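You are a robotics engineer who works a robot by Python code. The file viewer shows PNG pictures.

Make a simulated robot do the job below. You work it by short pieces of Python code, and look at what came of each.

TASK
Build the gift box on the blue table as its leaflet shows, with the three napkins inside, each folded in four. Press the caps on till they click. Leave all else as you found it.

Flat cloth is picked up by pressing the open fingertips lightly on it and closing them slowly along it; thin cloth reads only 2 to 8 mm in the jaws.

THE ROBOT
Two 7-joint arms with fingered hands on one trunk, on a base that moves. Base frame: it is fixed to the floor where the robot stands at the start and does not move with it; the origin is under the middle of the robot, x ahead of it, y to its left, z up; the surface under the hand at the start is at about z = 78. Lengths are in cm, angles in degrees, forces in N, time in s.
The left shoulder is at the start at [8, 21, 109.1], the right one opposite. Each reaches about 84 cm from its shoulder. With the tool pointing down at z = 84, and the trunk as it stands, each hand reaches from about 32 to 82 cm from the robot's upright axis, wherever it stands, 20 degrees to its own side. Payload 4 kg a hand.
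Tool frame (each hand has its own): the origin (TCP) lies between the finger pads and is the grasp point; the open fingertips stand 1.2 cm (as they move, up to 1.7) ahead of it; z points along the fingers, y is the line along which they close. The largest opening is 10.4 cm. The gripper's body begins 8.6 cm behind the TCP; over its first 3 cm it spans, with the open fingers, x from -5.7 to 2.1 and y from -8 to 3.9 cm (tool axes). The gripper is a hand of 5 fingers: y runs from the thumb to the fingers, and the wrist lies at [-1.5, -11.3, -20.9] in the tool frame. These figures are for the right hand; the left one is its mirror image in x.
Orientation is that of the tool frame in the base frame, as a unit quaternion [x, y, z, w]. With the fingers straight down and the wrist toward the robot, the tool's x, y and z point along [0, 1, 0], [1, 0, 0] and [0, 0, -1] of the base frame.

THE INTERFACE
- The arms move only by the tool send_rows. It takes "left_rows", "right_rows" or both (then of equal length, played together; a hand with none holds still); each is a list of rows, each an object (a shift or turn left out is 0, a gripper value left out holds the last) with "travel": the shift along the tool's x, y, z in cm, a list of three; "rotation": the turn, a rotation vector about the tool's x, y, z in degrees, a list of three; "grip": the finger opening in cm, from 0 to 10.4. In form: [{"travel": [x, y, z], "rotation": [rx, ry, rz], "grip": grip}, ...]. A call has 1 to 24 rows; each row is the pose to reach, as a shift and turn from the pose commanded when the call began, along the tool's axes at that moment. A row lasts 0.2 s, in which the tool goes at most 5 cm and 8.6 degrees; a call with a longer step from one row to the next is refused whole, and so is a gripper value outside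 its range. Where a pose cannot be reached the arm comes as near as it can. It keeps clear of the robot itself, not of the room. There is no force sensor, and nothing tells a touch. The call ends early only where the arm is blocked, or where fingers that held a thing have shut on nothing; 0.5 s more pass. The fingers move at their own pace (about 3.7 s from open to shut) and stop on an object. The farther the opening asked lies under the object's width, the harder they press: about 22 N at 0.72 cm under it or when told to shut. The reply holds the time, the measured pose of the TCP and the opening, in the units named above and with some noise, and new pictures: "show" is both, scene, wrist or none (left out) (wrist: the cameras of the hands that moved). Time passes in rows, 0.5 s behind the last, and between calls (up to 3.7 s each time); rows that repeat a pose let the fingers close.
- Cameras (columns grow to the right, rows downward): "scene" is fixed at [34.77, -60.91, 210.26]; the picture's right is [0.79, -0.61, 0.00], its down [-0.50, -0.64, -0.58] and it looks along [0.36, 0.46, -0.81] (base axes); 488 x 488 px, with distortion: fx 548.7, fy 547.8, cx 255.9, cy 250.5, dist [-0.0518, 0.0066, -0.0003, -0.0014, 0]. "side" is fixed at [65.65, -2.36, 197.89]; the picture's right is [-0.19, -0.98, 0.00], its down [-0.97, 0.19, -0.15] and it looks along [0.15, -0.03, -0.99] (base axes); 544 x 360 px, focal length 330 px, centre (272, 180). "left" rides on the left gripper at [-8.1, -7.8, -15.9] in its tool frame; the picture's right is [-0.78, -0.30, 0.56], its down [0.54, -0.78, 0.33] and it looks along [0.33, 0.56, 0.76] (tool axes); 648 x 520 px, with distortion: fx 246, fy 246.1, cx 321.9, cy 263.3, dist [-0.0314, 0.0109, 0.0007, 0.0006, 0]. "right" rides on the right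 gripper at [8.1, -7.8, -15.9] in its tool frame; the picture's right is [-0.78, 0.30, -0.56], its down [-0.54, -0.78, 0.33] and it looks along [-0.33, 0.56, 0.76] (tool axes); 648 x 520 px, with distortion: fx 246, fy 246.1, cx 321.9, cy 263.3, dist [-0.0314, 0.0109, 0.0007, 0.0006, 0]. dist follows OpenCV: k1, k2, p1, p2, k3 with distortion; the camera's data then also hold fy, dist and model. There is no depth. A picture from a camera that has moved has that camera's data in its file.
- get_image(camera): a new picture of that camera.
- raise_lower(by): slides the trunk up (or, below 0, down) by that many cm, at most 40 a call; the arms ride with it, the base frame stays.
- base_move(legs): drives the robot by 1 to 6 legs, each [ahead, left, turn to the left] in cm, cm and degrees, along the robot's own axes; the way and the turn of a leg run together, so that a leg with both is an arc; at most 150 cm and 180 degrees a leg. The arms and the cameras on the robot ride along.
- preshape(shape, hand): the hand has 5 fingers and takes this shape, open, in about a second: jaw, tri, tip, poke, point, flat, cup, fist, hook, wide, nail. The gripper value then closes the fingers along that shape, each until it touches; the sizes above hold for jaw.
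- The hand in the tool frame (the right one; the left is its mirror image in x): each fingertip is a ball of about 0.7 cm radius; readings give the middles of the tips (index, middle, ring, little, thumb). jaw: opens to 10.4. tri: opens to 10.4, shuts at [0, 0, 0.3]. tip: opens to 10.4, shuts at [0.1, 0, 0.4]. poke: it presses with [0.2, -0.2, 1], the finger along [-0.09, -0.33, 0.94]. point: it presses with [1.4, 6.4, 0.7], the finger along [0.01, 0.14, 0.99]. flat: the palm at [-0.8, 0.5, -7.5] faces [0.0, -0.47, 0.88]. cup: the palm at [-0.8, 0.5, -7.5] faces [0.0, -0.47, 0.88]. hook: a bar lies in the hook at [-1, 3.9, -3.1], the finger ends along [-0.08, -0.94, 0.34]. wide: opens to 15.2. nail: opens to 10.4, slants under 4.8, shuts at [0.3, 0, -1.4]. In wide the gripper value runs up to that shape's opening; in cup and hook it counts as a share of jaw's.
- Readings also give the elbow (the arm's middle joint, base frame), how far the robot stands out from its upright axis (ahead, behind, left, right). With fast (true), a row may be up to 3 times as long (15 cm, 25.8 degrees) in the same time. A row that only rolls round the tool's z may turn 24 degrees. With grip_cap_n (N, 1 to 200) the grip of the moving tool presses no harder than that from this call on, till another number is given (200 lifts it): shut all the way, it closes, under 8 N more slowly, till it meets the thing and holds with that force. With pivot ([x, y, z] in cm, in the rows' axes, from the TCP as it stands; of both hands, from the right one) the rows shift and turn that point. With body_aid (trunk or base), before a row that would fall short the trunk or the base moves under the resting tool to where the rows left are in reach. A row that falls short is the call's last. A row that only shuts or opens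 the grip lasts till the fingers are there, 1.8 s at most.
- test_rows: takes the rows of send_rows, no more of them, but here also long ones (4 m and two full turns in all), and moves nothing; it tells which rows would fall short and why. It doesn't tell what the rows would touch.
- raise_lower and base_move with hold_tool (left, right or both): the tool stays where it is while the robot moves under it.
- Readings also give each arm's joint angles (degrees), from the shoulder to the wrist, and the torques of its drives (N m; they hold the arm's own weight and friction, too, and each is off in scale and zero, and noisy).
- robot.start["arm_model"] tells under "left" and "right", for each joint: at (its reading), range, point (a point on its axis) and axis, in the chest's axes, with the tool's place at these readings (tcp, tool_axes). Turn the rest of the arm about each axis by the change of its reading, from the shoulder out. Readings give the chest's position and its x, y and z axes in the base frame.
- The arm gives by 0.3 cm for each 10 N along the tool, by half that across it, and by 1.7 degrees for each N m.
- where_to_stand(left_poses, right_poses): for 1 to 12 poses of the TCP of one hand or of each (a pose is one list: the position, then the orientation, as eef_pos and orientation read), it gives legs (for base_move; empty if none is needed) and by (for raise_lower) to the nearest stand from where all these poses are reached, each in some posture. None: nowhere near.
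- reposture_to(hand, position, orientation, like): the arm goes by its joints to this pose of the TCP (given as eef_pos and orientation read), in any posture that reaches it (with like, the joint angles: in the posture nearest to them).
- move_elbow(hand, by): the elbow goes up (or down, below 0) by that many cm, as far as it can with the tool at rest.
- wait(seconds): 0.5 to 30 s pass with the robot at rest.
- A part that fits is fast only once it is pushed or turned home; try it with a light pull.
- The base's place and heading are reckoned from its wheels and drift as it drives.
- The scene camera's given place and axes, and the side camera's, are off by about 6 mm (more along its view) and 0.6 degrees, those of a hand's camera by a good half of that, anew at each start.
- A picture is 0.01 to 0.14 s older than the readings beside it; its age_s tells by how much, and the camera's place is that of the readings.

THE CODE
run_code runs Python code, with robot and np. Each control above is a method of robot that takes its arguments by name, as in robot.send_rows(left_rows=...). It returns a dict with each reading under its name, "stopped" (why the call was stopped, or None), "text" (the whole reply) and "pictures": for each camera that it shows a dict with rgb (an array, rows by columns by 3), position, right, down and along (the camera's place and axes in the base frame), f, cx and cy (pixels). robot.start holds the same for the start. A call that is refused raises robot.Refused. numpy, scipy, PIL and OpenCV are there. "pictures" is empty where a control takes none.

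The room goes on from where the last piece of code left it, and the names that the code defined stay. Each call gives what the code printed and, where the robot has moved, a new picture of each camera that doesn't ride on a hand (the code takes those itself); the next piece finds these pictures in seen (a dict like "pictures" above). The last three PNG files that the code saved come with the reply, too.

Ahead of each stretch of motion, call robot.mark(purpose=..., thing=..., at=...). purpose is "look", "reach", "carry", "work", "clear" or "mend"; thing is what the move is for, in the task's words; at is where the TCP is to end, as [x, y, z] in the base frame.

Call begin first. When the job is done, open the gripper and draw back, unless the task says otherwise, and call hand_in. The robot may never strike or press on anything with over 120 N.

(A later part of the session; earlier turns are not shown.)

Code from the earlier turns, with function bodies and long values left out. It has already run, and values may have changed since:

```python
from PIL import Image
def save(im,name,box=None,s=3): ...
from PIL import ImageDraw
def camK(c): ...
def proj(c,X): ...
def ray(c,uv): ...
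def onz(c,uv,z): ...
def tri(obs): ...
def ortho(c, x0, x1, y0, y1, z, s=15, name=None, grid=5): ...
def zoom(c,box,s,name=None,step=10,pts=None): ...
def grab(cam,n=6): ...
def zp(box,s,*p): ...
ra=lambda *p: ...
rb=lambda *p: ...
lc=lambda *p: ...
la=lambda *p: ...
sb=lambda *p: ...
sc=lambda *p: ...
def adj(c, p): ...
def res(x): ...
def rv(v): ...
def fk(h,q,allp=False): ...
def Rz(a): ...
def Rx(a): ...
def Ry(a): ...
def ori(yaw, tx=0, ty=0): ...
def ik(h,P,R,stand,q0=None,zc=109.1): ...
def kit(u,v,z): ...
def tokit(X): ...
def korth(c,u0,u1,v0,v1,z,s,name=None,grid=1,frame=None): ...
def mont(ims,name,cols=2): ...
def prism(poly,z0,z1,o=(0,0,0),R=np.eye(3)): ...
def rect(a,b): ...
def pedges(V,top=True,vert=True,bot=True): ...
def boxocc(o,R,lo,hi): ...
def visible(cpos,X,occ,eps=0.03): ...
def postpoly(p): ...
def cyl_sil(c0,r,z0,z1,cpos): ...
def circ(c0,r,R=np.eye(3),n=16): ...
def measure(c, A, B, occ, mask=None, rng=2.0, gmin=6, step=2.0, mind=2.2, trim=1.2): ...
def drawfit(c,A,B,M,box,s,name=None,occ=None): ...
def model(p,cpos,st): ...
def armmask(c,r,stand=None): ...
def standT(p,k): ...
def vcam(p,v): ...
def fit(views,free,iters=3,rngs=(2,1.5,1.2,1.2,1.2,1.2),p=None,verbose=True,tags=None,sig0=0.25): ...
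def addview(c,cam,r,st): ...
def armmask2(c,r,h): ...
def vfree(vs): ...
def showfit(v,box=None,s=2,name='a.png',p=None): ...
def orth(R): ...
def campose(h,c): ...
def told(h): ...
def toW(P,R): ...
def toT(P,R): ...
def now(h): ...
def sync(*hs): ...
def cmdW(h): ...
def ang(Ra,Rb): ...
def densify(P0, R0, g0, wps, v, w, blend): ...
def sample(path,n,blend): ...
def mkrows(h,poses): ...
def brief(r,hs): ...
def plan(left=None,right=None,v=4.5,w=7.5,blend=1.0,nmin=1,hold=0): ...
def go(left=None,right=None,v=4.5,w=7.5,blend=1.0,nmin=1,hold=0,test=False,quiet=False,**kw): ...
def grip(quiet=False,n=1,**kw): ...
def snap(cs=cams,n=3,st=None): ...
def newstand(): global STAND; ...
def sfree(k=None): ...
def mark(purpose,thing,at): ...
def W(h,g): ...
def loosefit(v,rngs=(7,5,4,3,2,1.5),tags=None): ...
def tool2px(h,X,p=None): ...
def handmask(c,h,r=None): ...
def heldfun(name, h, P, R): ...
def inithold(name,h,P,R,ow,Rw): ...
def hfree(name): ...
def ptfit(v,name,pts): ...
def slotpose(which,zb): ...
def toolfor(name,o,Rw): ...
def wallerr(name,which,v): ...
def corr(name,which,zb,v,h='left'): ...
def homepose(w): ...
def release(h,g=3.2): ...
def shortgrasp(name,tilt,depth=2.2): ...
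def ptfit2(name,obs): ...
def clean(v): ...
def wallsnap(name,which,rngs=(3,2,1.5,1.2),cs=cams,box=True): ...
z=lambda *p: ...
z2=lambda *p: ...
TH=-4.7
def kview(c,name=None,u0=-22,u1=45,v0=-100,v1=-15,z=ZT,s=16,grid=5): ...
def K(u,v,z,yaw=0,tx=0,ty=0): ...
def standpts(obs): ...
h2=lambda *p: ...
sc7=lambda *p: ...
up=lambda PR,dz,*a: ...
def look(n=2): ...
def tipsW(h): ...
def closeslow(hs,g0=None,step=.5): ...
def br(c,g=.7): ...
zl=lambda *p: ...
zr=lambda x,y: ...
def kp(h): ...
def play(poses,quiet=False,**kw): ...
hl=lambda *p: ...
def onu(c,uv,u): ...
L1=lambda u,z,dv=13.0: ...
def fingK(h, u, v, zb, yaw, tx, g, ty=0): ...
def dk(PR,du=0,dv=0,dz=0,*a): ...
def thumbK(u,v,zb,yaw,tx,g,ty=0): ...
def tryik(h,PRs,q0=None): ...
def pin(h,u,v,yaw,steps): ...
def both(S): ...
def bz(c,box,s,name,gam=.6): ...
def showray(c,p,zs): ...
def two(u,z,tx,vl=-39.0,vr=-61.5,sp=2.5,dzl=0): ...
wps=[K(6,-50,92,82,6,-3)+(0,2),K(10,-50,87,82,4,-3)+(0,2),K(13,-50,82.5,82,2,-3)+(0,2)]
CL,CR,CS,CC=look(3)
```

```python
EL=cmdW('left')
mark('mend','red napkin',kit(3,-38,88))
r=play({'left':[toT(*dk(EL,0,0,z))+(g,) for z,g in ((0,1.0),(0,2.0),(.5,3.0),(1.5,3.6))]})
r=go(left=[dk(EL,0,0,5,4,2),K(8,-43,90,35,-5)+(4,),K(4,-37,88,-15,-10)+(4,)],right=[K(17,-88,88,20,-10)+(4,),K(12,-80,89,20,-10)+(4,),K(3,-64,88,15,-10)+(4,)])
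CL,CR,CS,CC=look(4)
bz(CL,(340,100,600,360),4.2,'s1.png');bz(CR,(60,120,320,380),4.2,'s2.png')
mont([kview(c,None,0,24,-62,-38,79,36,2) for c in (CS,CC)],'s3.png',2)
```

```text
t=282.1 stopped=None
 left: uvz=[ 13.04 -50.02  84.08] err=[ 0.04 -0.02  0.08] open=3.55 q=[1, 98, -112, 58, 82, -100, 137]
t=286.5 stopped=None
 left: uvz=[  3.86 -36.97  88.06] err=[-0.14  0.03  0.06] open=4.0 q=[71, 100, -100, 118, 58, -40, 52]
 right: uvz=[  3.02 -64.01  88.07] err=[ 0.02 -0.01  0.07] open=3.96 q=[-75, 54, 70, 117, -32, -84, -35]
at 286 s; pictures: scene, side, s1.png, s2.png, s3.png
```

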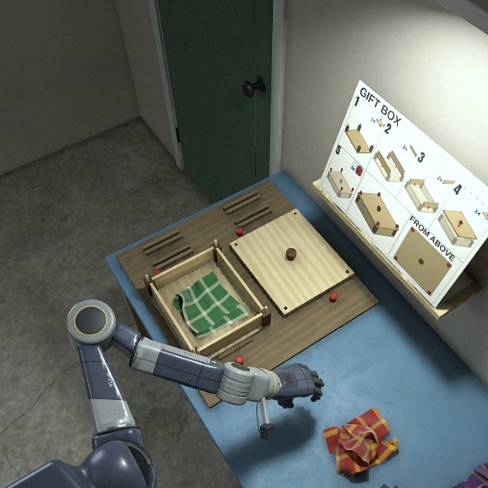

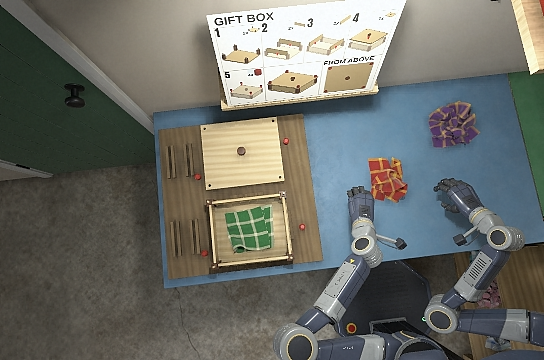

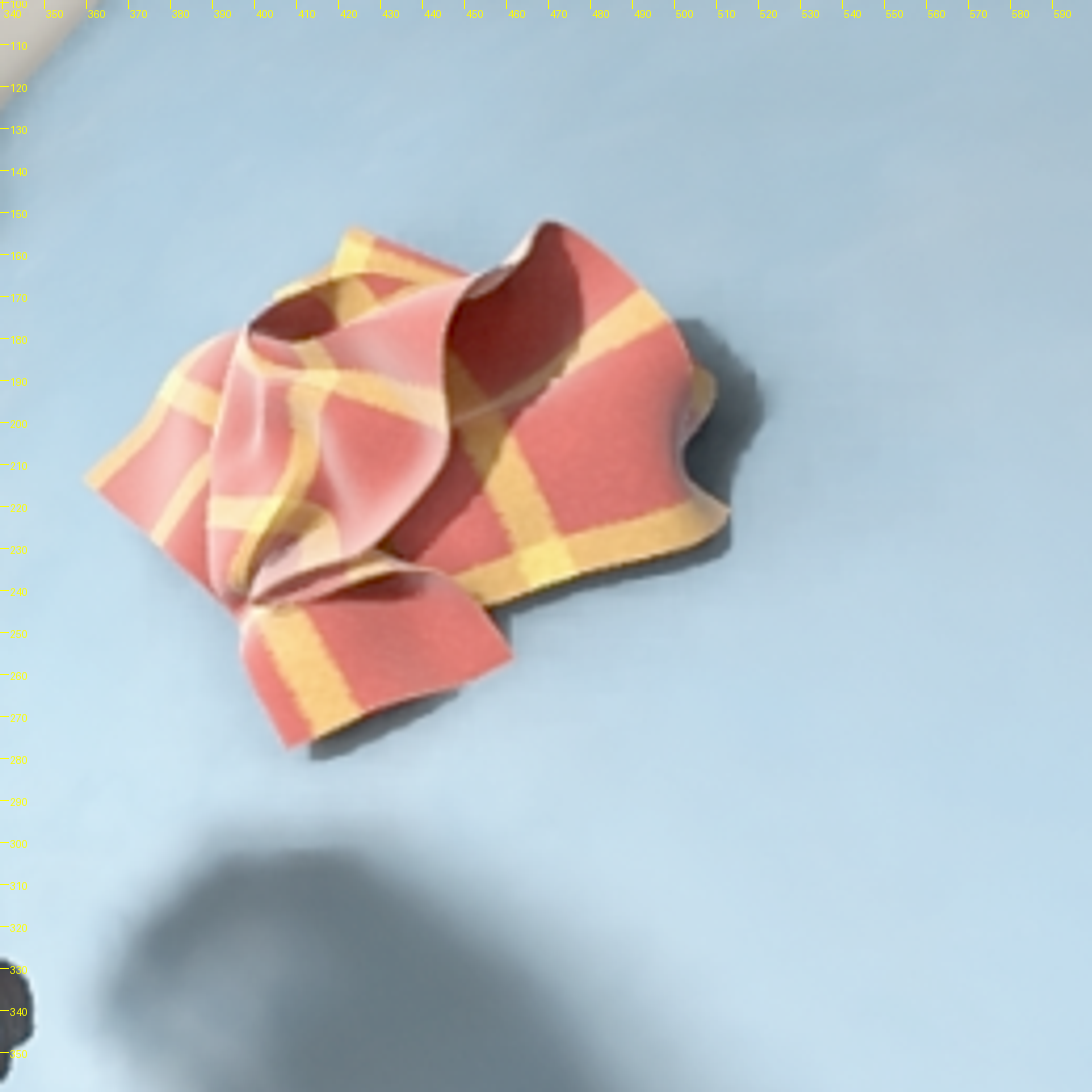

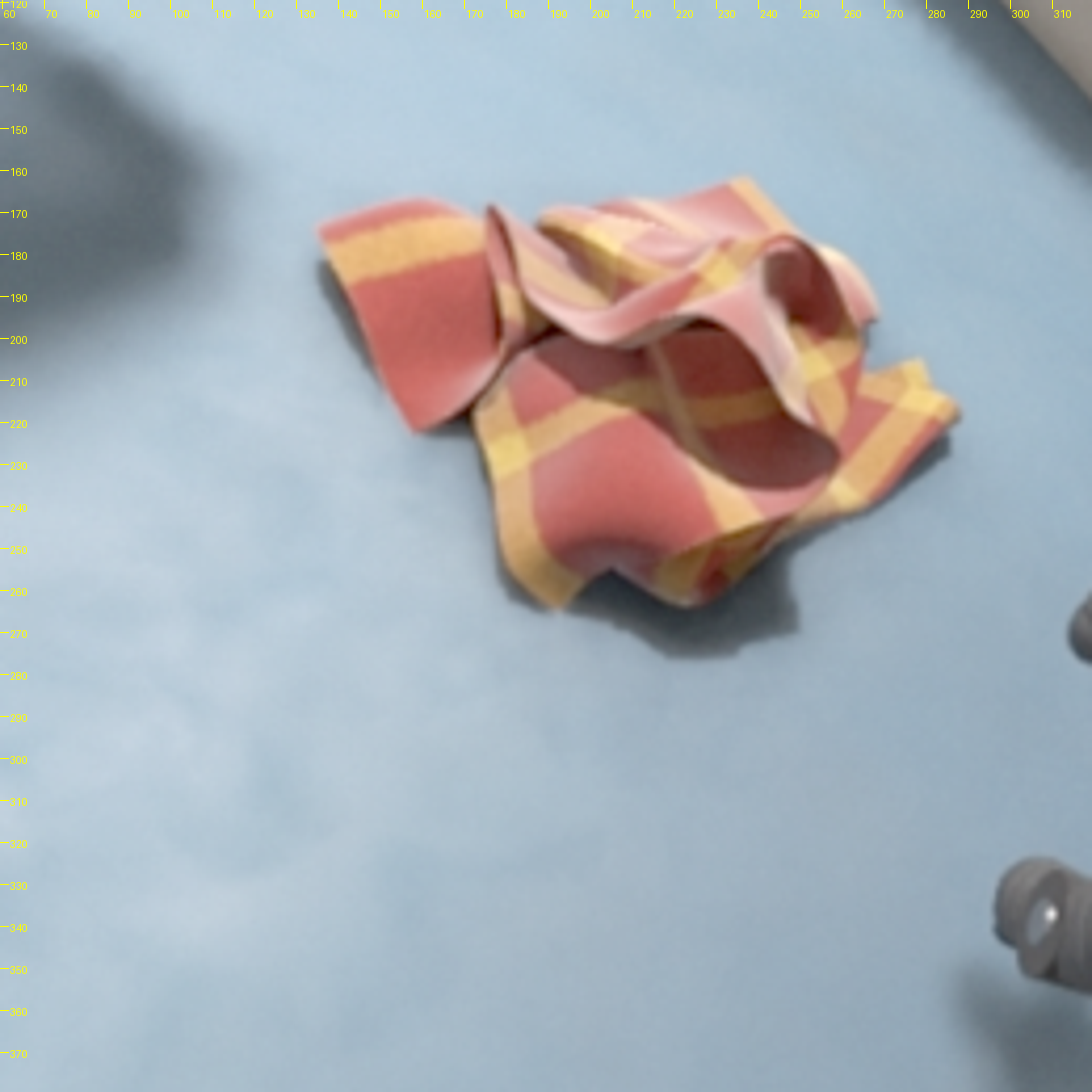

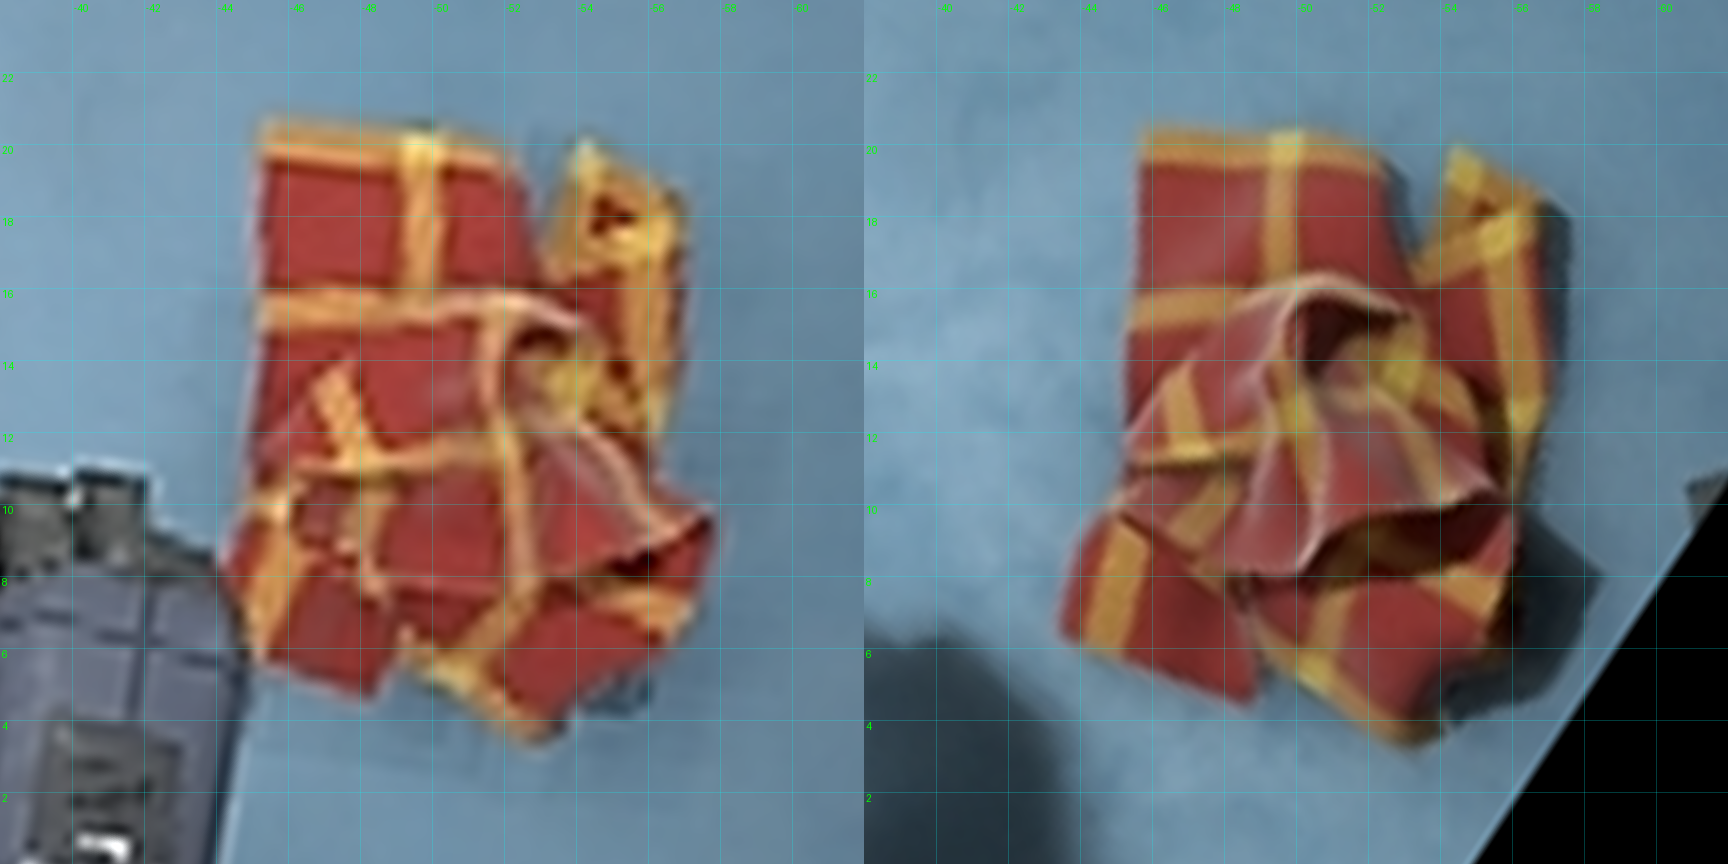

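```python
for n,a,b in [('NL',(462,256),(158,222)),('NLfold',(408,277),(135,174)),('NLedge',(445,236),(177,209)),('NLpeak',(397,244),(176,168)),('NR',(513,221),(192,265)),('NRarch',(502,208),(205,255)),('NRstripe',(496,173),(237,246)),('top',(470,152),(259,228)),('Rstripe5',(471,234),(180,227)),('FL',(359,214),(236,162)),('FR',(424,153),(278,205))]:
    X,e=tri([(CL,a),(CR,b)]); print(n,tokit(X).round(2),e)
mont([kview(c,None,0,14,-60,-42,78.5,48,1) for c in (CL,CR)],'s3.png',2)
```

```text
NL [  4.48 -48.59  78.29] [0.05, 0.05]
NLfold [  6.39 -43.42  79.  ] [0.13, 0.13]
NLedge [  6.32 -48.89  79.81] [0.22, 0.22]
NLpeak [  9.4  -45.17  80.57] [0.12, 0.12]
NR [  3.62 -54.    78.17] [0.09, 0.09]
NRarch [  4.79 -54.19  79.25] [0.08, 0.08]
NRstripe [  6.53 -55.84  81.6 ] [0.04, 0.04]
top [  9.14 -56.02  83.18] [0.14, 0.14]
Rstripe5 [  4.99 -50.54  79.42] [0.01, 0.01]
FL [ 20.61 -45.48  78.12] [0.19, 0.19]
FR [ 15.01 -55.08  82.37] [0.06, 0.06]
at 286 s; pictures: s3.png
```

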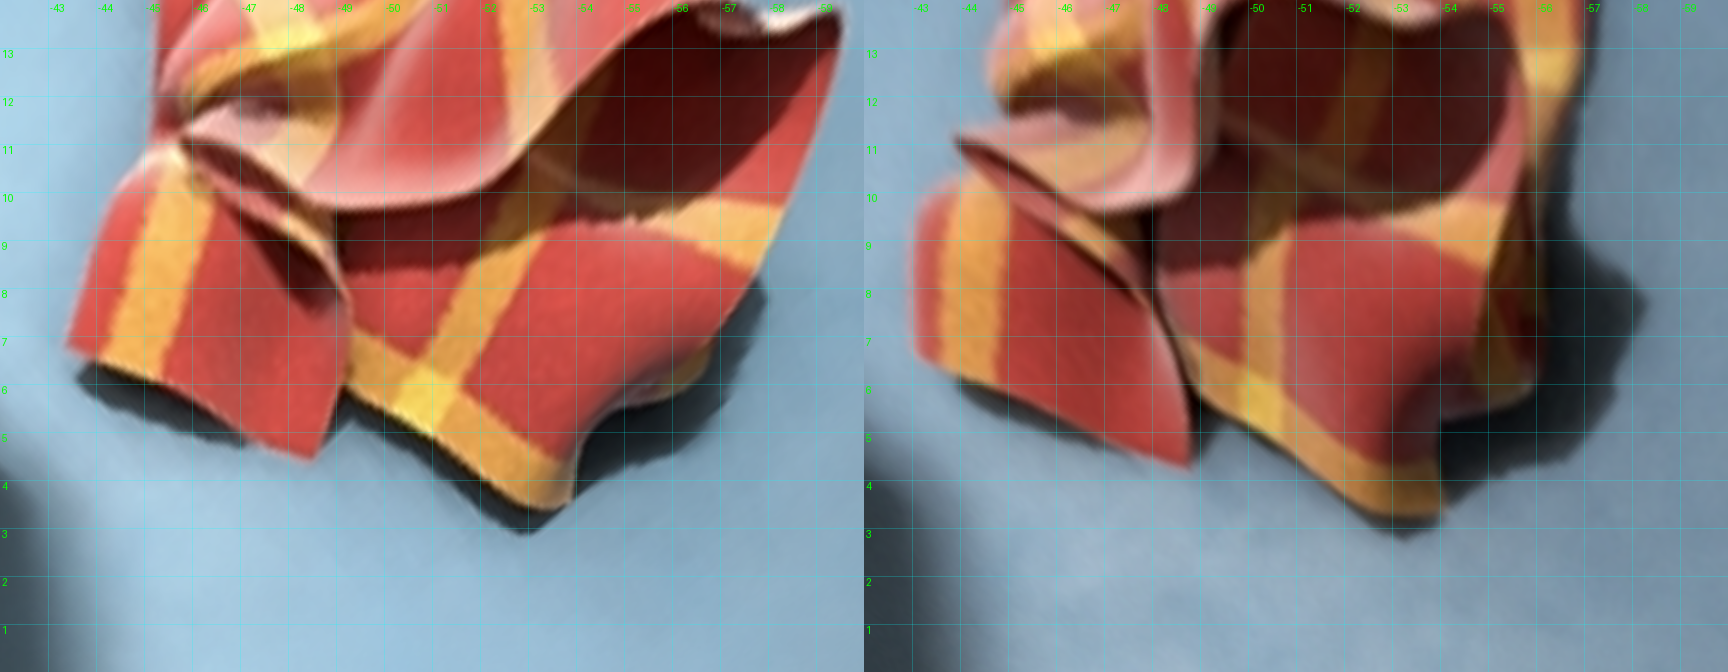

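```python
import inspect
CL,CR,CS,CC=look(4) if False else look(2)
print(kp('left'),kp('right'))
```

```text
[  4. -37.  88.] [  3. -64.  88.]
at 286 s; pictures: none, as the robot has not moved
```

```python
a=kview(CS,None,-10,45,-95,-25,s=12); b=kview(CC,None,-10,45,-95,-25,s=12)
mont([a,b],'a.png',2)
mont([Image.fromarray(CL['rgb']),Image.fromarray(CR['rgb'])],'b.png',2)
mont([Image.fromarray(CS['rgb']).resize((1088,720)),Image.fromarray(CC['rgb']).resize((720,720))],'c.png',2)
```

```text
at 286 s; pictures: a.png, b.png
```

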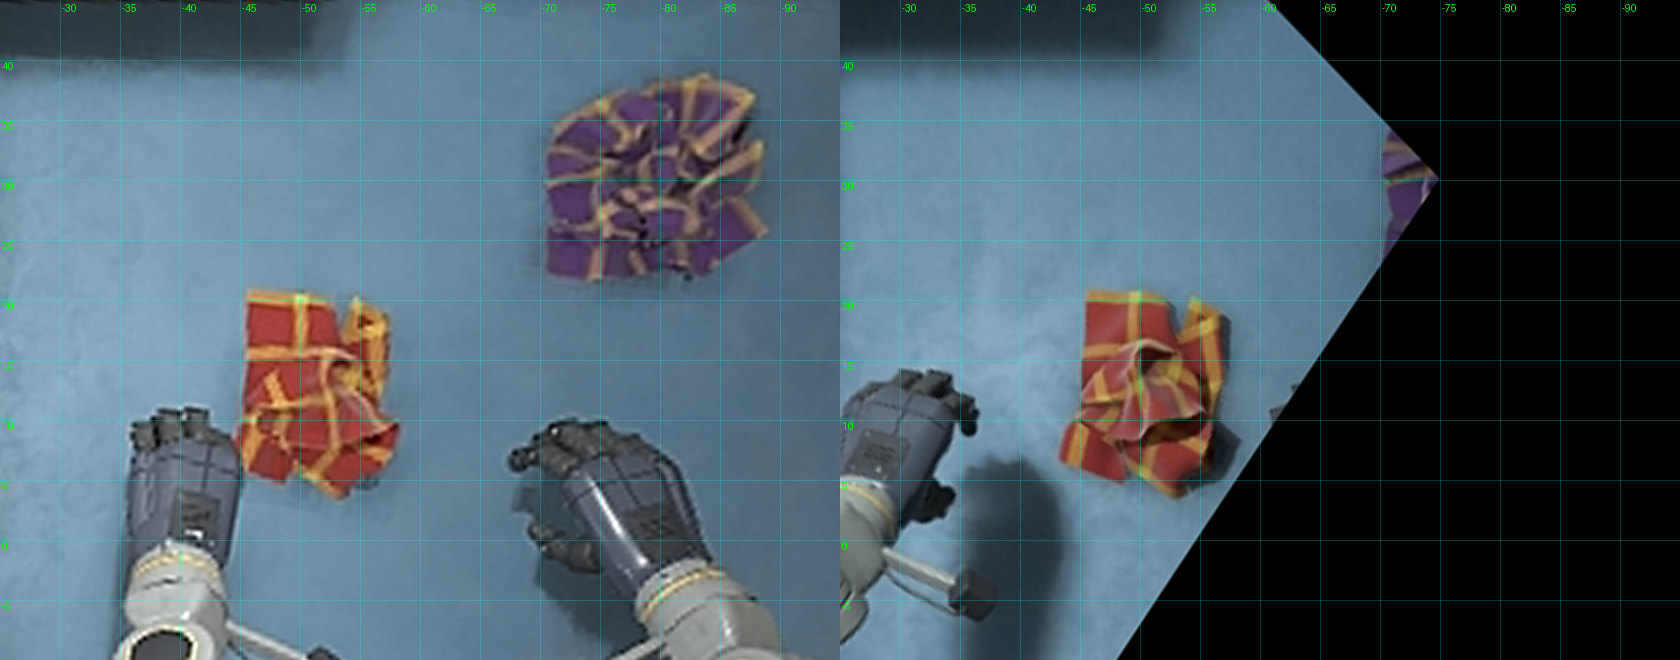

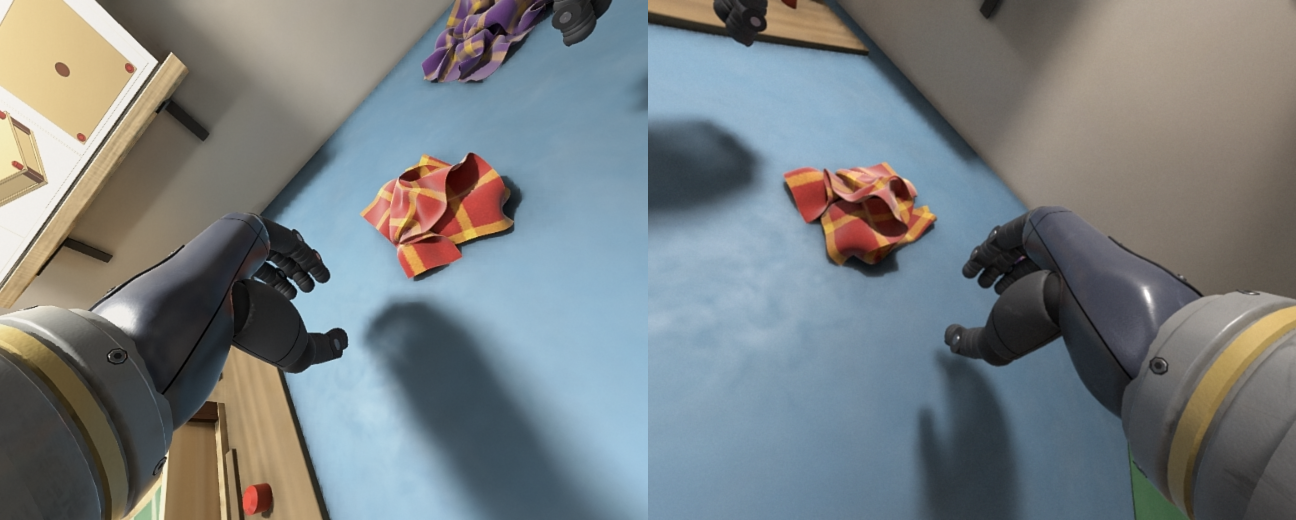

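```python
a=zoom(CL,(350,135,530,295),5); b=zoom(CR,(120,140,300,300),5)
mont([a,b],'a.png',2)
a=zoom(CL,(410,0,570,100),6); a.save('b.png')
```

```text
at 286 s; pictures: a.png, b.png
```

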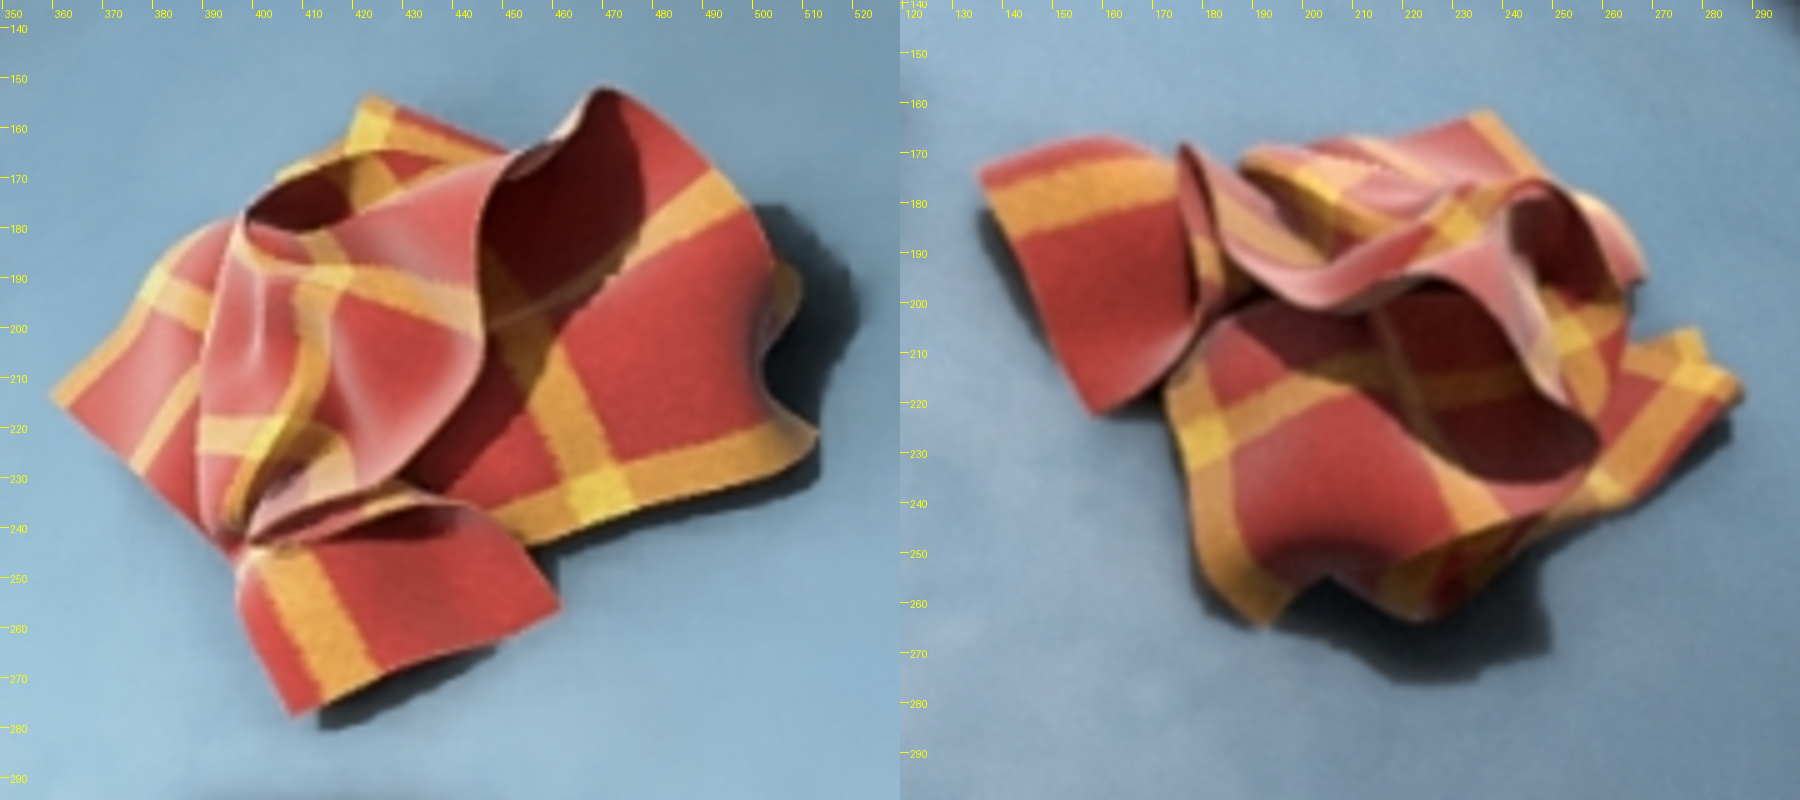

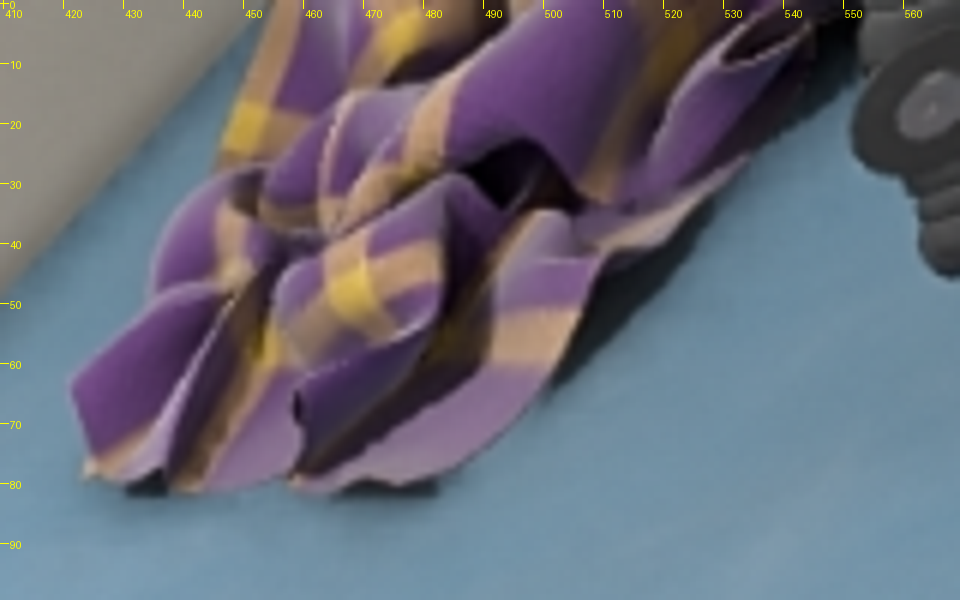

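```python
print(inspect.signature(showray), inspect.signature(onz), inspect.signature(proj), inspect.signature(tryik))
def epi(c1,uvs,c2,box,s,name,zs=np.arange(78,85.1,1.0),gam=.6):
    c=dict(c2); c['rgb']=(255*(c2['rgb']/255.)**gam).astype(np.uint8)
    I=zoom(c,box,s); D=ImageDraw.Draw(I,'RGBA')
    cols=[(0,255,255),(0,255,0),(255,255,255),(255,0,255),(0,120,255),(255,255,0),(0,0,0)]
    for k,uv in enumerate(uvs):
        pts=[]
        for z in zs:
            X=onz(c1,uv,z); p=np.array(proj(c2,X)).reshape(-1)[:2]
            pts.append(((p[0]-box[0]+.5)*s,(p[1]-box[1]+.5)*s))
        D.line(pts,fill=cols[k%7]+(160,))
        for p,z in zip(pts,zs): D.ellipse([p[0]-2,p[1]-2,p[0]+2,p[1]+2],fill=cols[k%7]); D.text((p[0]+3,p[1]-10),f"{z:.0f}",fill=cols[k%7])
    if name: I.save(name)
    return I
epi(CL,[(512,222),(502,205),(503,190),(499,180),(491,168),(470,152),(472,228)],CR,(160,180,290,290),10,'a.png')
for yaw in (-45,-60,-75):
    print(yaw,tryik('right',[K(6.9,-55.5,86,yaw,0),K(6.9,-55.5,81,yaw,0)]))
```

```text
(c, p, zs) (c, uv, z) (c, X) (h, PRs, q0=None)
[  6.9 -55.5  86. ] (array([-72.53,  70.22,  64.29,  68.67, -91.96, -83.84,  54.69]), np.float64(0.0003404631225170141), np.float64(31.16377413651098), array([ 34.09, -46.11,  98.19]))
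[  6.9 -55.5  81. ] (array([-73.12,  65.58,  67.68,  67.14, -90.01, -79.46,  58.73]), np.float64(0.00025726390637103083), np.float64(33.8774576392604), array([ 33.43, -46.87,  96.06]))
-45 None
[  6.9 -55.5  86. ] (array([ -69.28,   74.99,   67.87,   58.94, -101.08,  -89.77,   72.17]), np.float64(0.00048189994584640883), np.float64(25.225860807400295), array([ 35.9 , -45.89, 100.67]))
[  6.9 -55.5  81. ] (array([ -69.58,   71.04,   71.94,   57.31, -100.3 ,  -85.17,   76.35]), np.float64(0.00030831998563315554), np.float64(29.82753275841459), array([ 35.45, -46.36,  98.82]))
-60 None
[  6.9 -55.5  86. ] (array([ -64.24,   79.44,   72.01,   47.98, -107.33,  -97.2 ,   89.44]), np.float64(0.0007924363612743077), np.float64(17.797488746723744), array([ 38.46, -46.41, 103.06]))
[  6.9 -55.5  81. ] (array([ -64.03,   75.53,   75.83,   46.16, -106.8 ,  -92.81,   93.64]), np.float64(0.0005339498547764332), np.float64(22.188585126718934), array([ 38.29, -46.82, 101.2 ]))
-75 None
at 286 s; pictures: a.png
```

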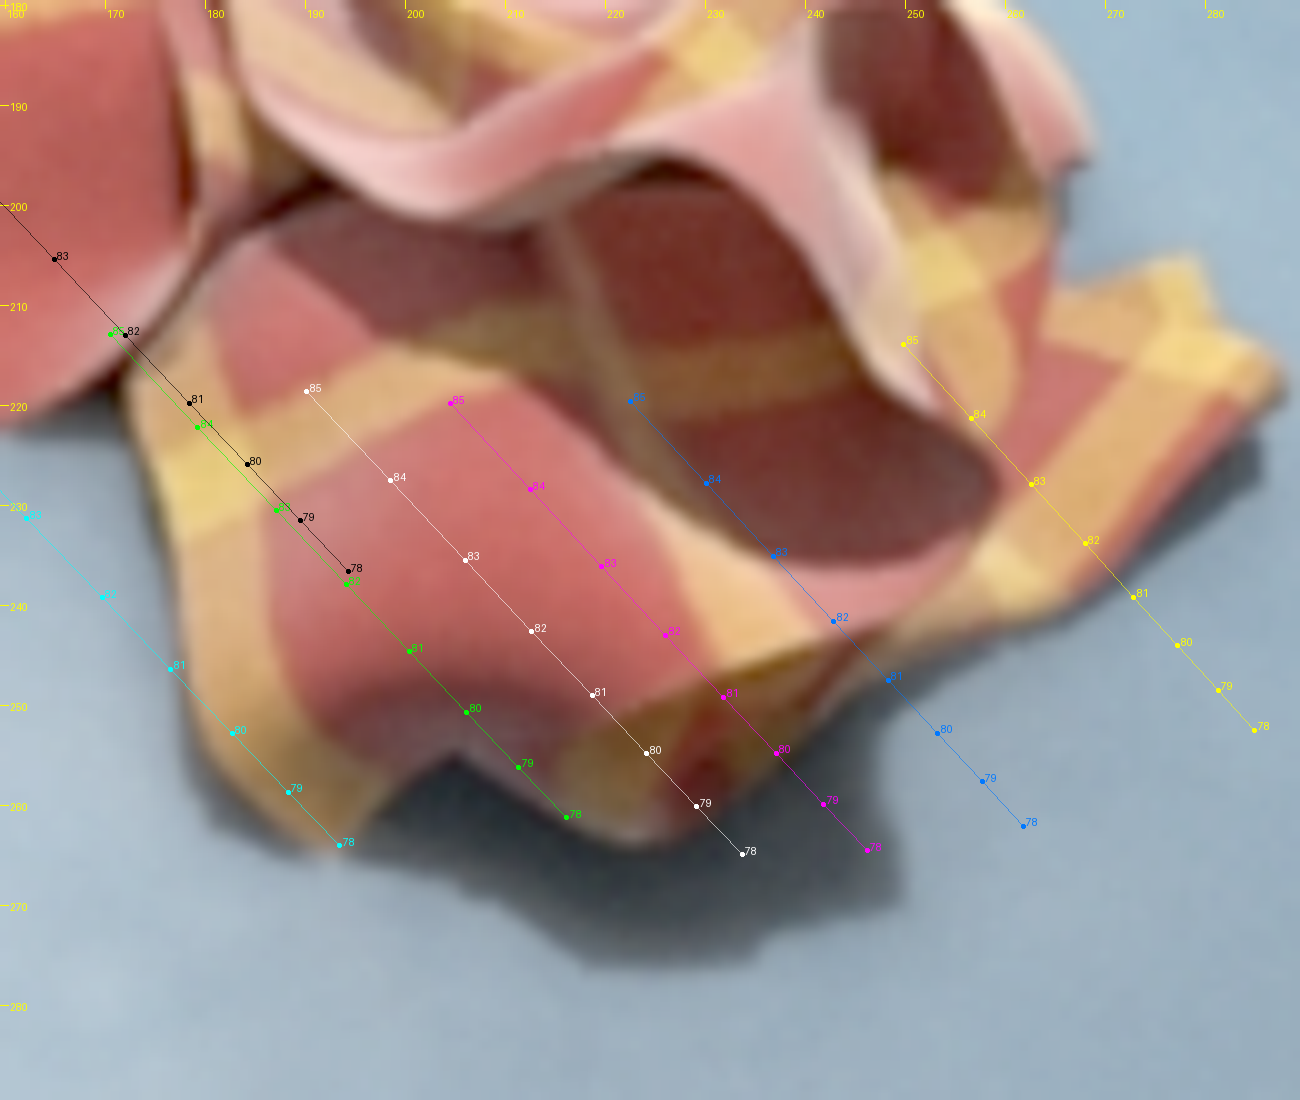

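```python
pts={'arch':((502,205),79.6),'w':((503,190),80.35),'m':((499,180),81.3),'b':((491,168),81.9),'top':((470,152),83.3),'NR':((512,222),78.2)}
Q={k:tokit(onz(CL,uv,z)) for k,(uv,z) in pts.items()}
for k in Q: print(k,Q[k])
for nm,a,b in [('cross',(468,232),(179,226)),('cross2',(455,203),(218,216)),('foot',(508,195),(222,263))]:
    X,e=tri([(CL,a),(CR,b)]); Q[nm]=tokit(X); print(nm,Q[nm],e)
def tipsK(h,PR,g):
    P,R=PR[:2]; s=1 if h=='right' else -1
    T=np.array([[.6*s,g/2+.72,.35],[-1.1*s,g/2+.72,.4],[-2.75*s,g/2+.8,0],[-4.25*s,g/2+.8,-1.5],[0,-g/2-.8,.3]])
    return np.round([tokit(P+R@t) for t in T],1)
for yaw,tx,ty in [(45,-22,-20),(45,-22,-30)]:
    PR=K(5.5,-54.6,79.9,yaw,tx,ty); print(tipsK('right',PR,3.2)); print(Rz(-TH)@PR[1]); tryik('right',[PR])
```

```text
arch [  4.91 -54.3   79.6 ]
w [  5.54 -55.28  80.35]
m [  6.   -55.49  81.3 ]
b [  7.17 -55.99  81.9 ]
top [  9.23 -56.01  83.3 ]
NR [  3.7  -53.88  78.2 ]
cross [  5.06 -50.46  79.62] [0.16, 0.16]
cross2 [  8.08 -52.02  80.85] [0.12, 0.12]
foot [  5.64 -55.83  78.9 ] [0.03, 0.03]
[[  6.6 -52.5  80.2]
 [  7.7 -53.6  80.7]
 [  8.7 -54.6  81.7]
 [  8.9 -55.7  83.5]
 [  4.3 -56.4  78.8]]
[[-0.66  0.57  0.49]
 [ 0.66  0.75  0.04]
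 [-0.34  0.35 -0.87]]
[  5.5 -54.6  79.9] (array([-53.25,  15.1 ,  28.25, 102.72,   3.8 , -56.03, -35.03]), np.float64(4.487813480299363e-05), np.float64(44.275448325987284), array([ 28.5 , -67.4 ,  79.69]))
[[  6.6 -52.4  80.1]
 [  7.6 -53.5  80.9]
 [  8.4 -54.4  82.1]
 [  8.5 -55.2  84. ]
 [  4.4 -56.5  78.9]]
[[-0.61  0.52  0.59]
 [ 0.61  0.79 -0.06]
 [-0.5   0.32 -0.8 ]]
[  5.5 -54.6  79.9] (array([-53.67,  12.51,  22.93, 103.07,  -6.11, -51.21, -33.17]), np.float64(4.539893948530369e-05), np.float64(43.927969741909536), array([ 27.65, -68.55,  79.43]))
at 286 s; pictures: none, as the robot has not moved
```

```python
PR=K(5.4,-54.7,80.05,45,-28,-22); print(tipsK('right',PR,3.3))
def back(PR,d,*a): return (PR[0]-PR[1][:,2]*d,PR[1])+a
mark('mend','red napkin, near right corner',PR[0])
go(right=[back(PR,4,3.3),PR+(3.3,1.5)])
CL,CR,CS,CC=look(2)
mont([zoom(CL,(380,130,580,300),4),zoom(CR,(220,250,460,450),4)],'a.png',2)
```

```text
[[  6.4 -52.5  80.6]
 [  7.5 -53.6  81.2]
 [  8.4 -54.7  82.1]
 [  8.6 -55.8  83.9]
 [  4.3 -56.5  78.7]]
t=288.7 stopped=None
 right: uvz=[  5.36 -54.76  80.16] err=[-0.04 -0.06  0.11] open=3.18 q=[-89, 22, 75, 106, 11, -52, -58]
at 289 s; pictures: scene, side, a.png
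```

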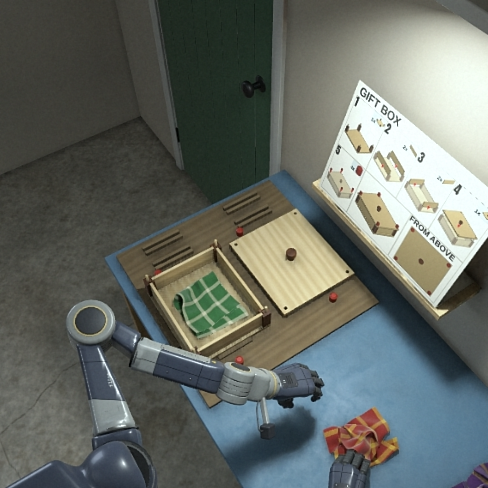

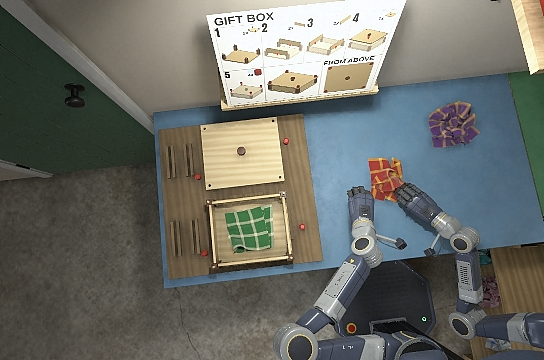

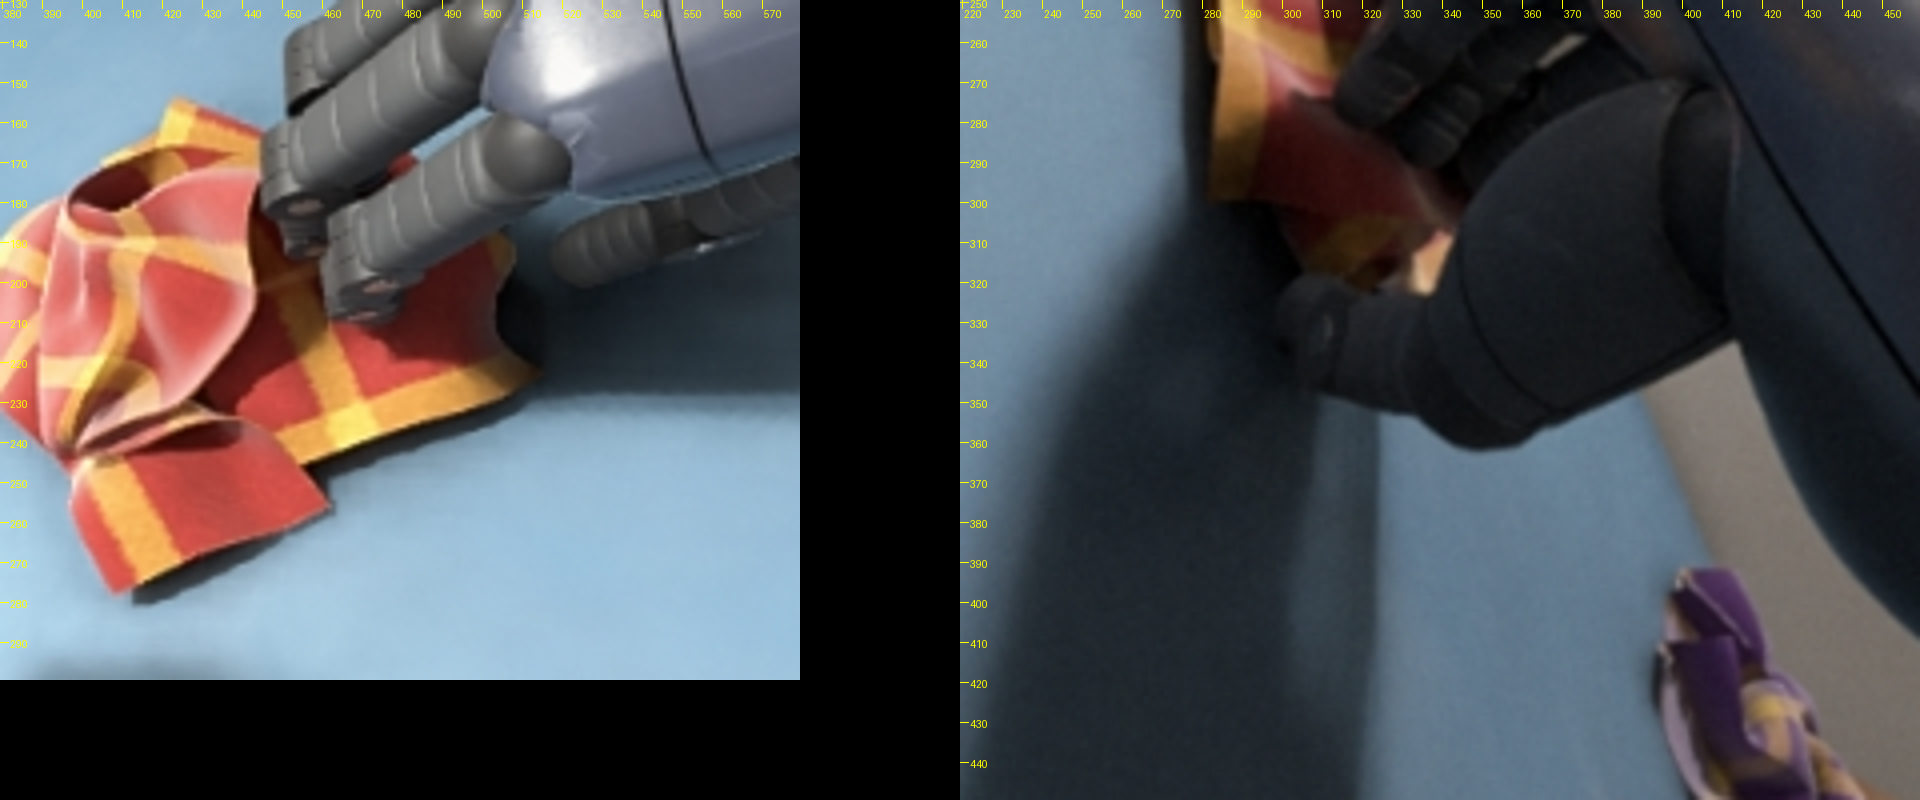

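```python
rows=[toT(*back(PR,-d))+(g,) for d,g in [(0.1,2.6),(0.25,1.9),(0.35,1.3),(0.35,.6),(0.35,0),(0.35,0)]]
r=play({'right':rows})
CL,CR,CS,CC=look(2)
bz(CL,(380,130,580,300),5,'a.png'); bz(CR,(240,220,420,380),5,'b.png',.45)
```

```text
t=290.4 stopped=None
 right: uvz=[  5.64 -54.67  79.85] err=[ 0.04 -0.01  0.09] open=0.96 q=[-88, 22, 74, 105, 11, -51, -59]
at 290 s; pictures: scene, side, a.png, b.png
```

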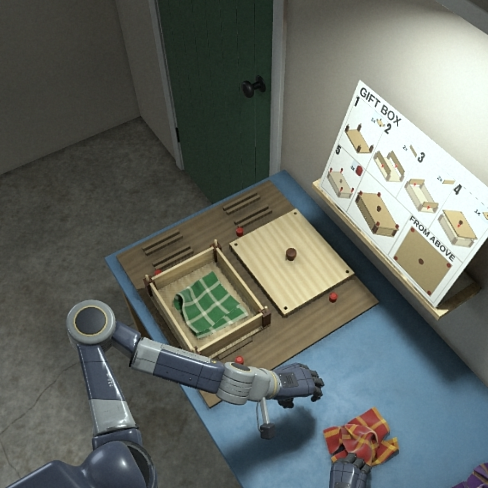

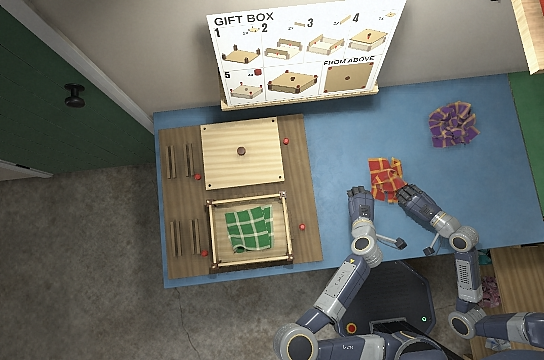

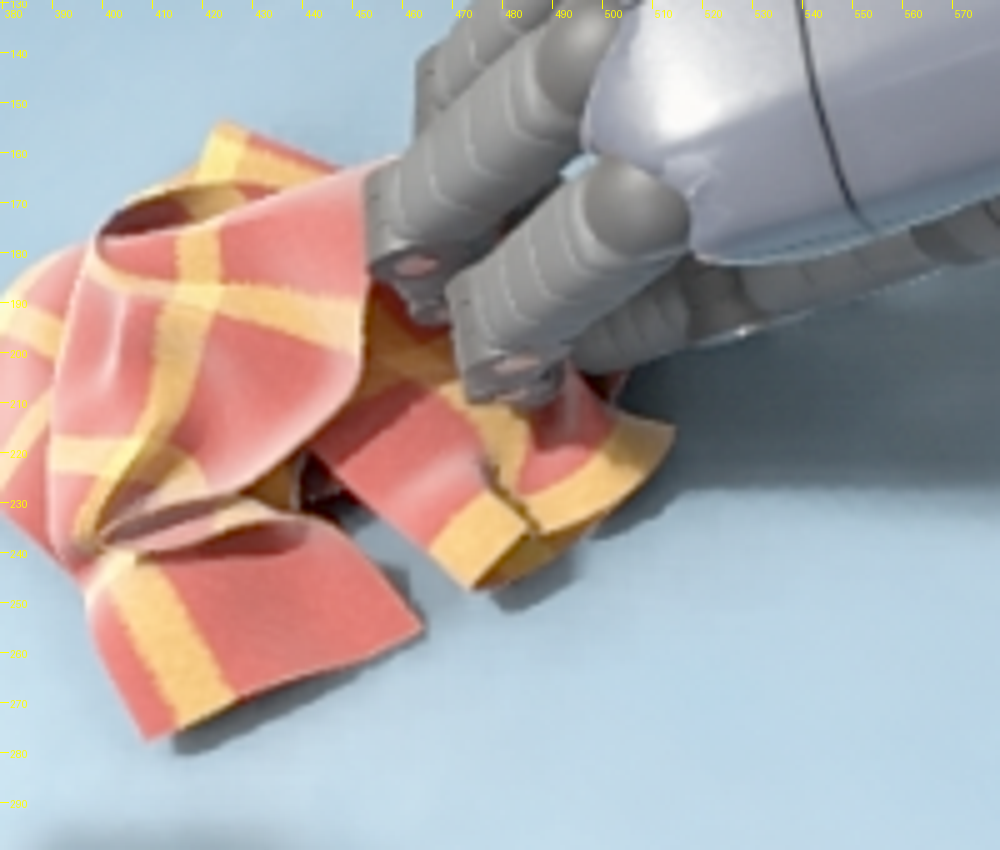

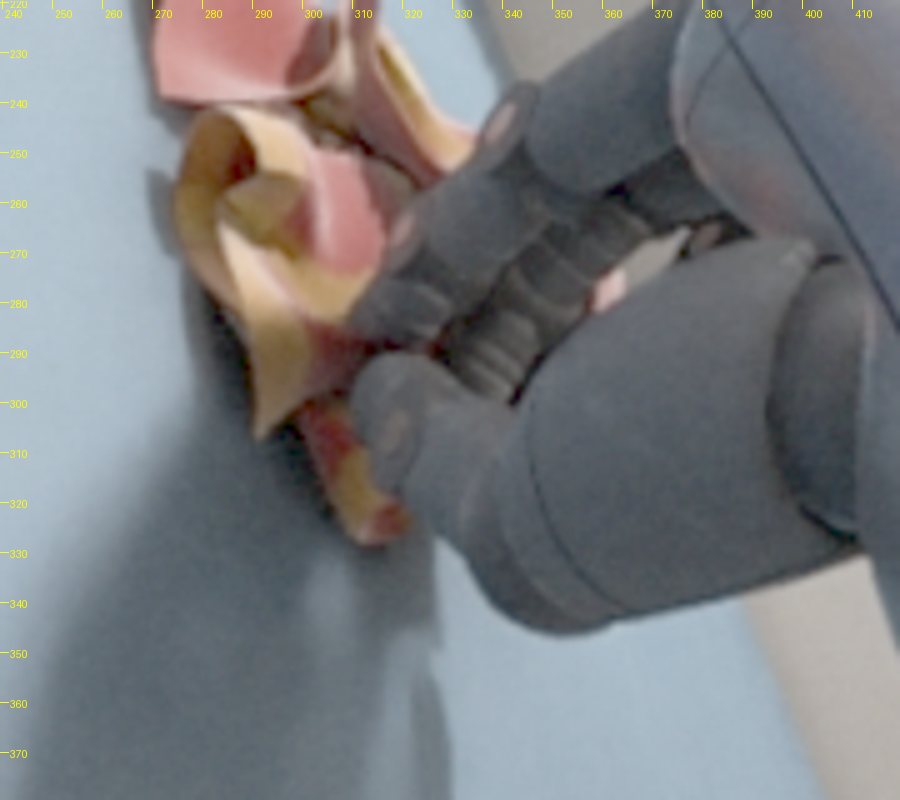

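```python
mark('mend','red napkin, near edge',kit(3,-65,93))
go(right=[K(4.6,-56,83,40,-25,-18)+(0,2.0),K(3,-65,93,10,-12,0)+(0,2.5)])
CL,CR,CS,CC=look(2)
mont([zoom(CL,(330,0,648,320),3),zoom(CR,(100,120,420,440),3)],'a.png',2)
a=kview(CS,None,-10,35,-80,-25,s=14); b=kview(CC,None,-10,35,-80,-25,s=14); mont([a,b],'b.png',2)
```

```text
t=293.2 stopped=None
 right: uvz=[  3.   -64.99  93.01] err=[0.   0.01 0.01] open=0.41 q=[-74, 62, 64, 119, -42, -86, -35]
at 293 s; pictures: scene, side, a.png, b.png
```

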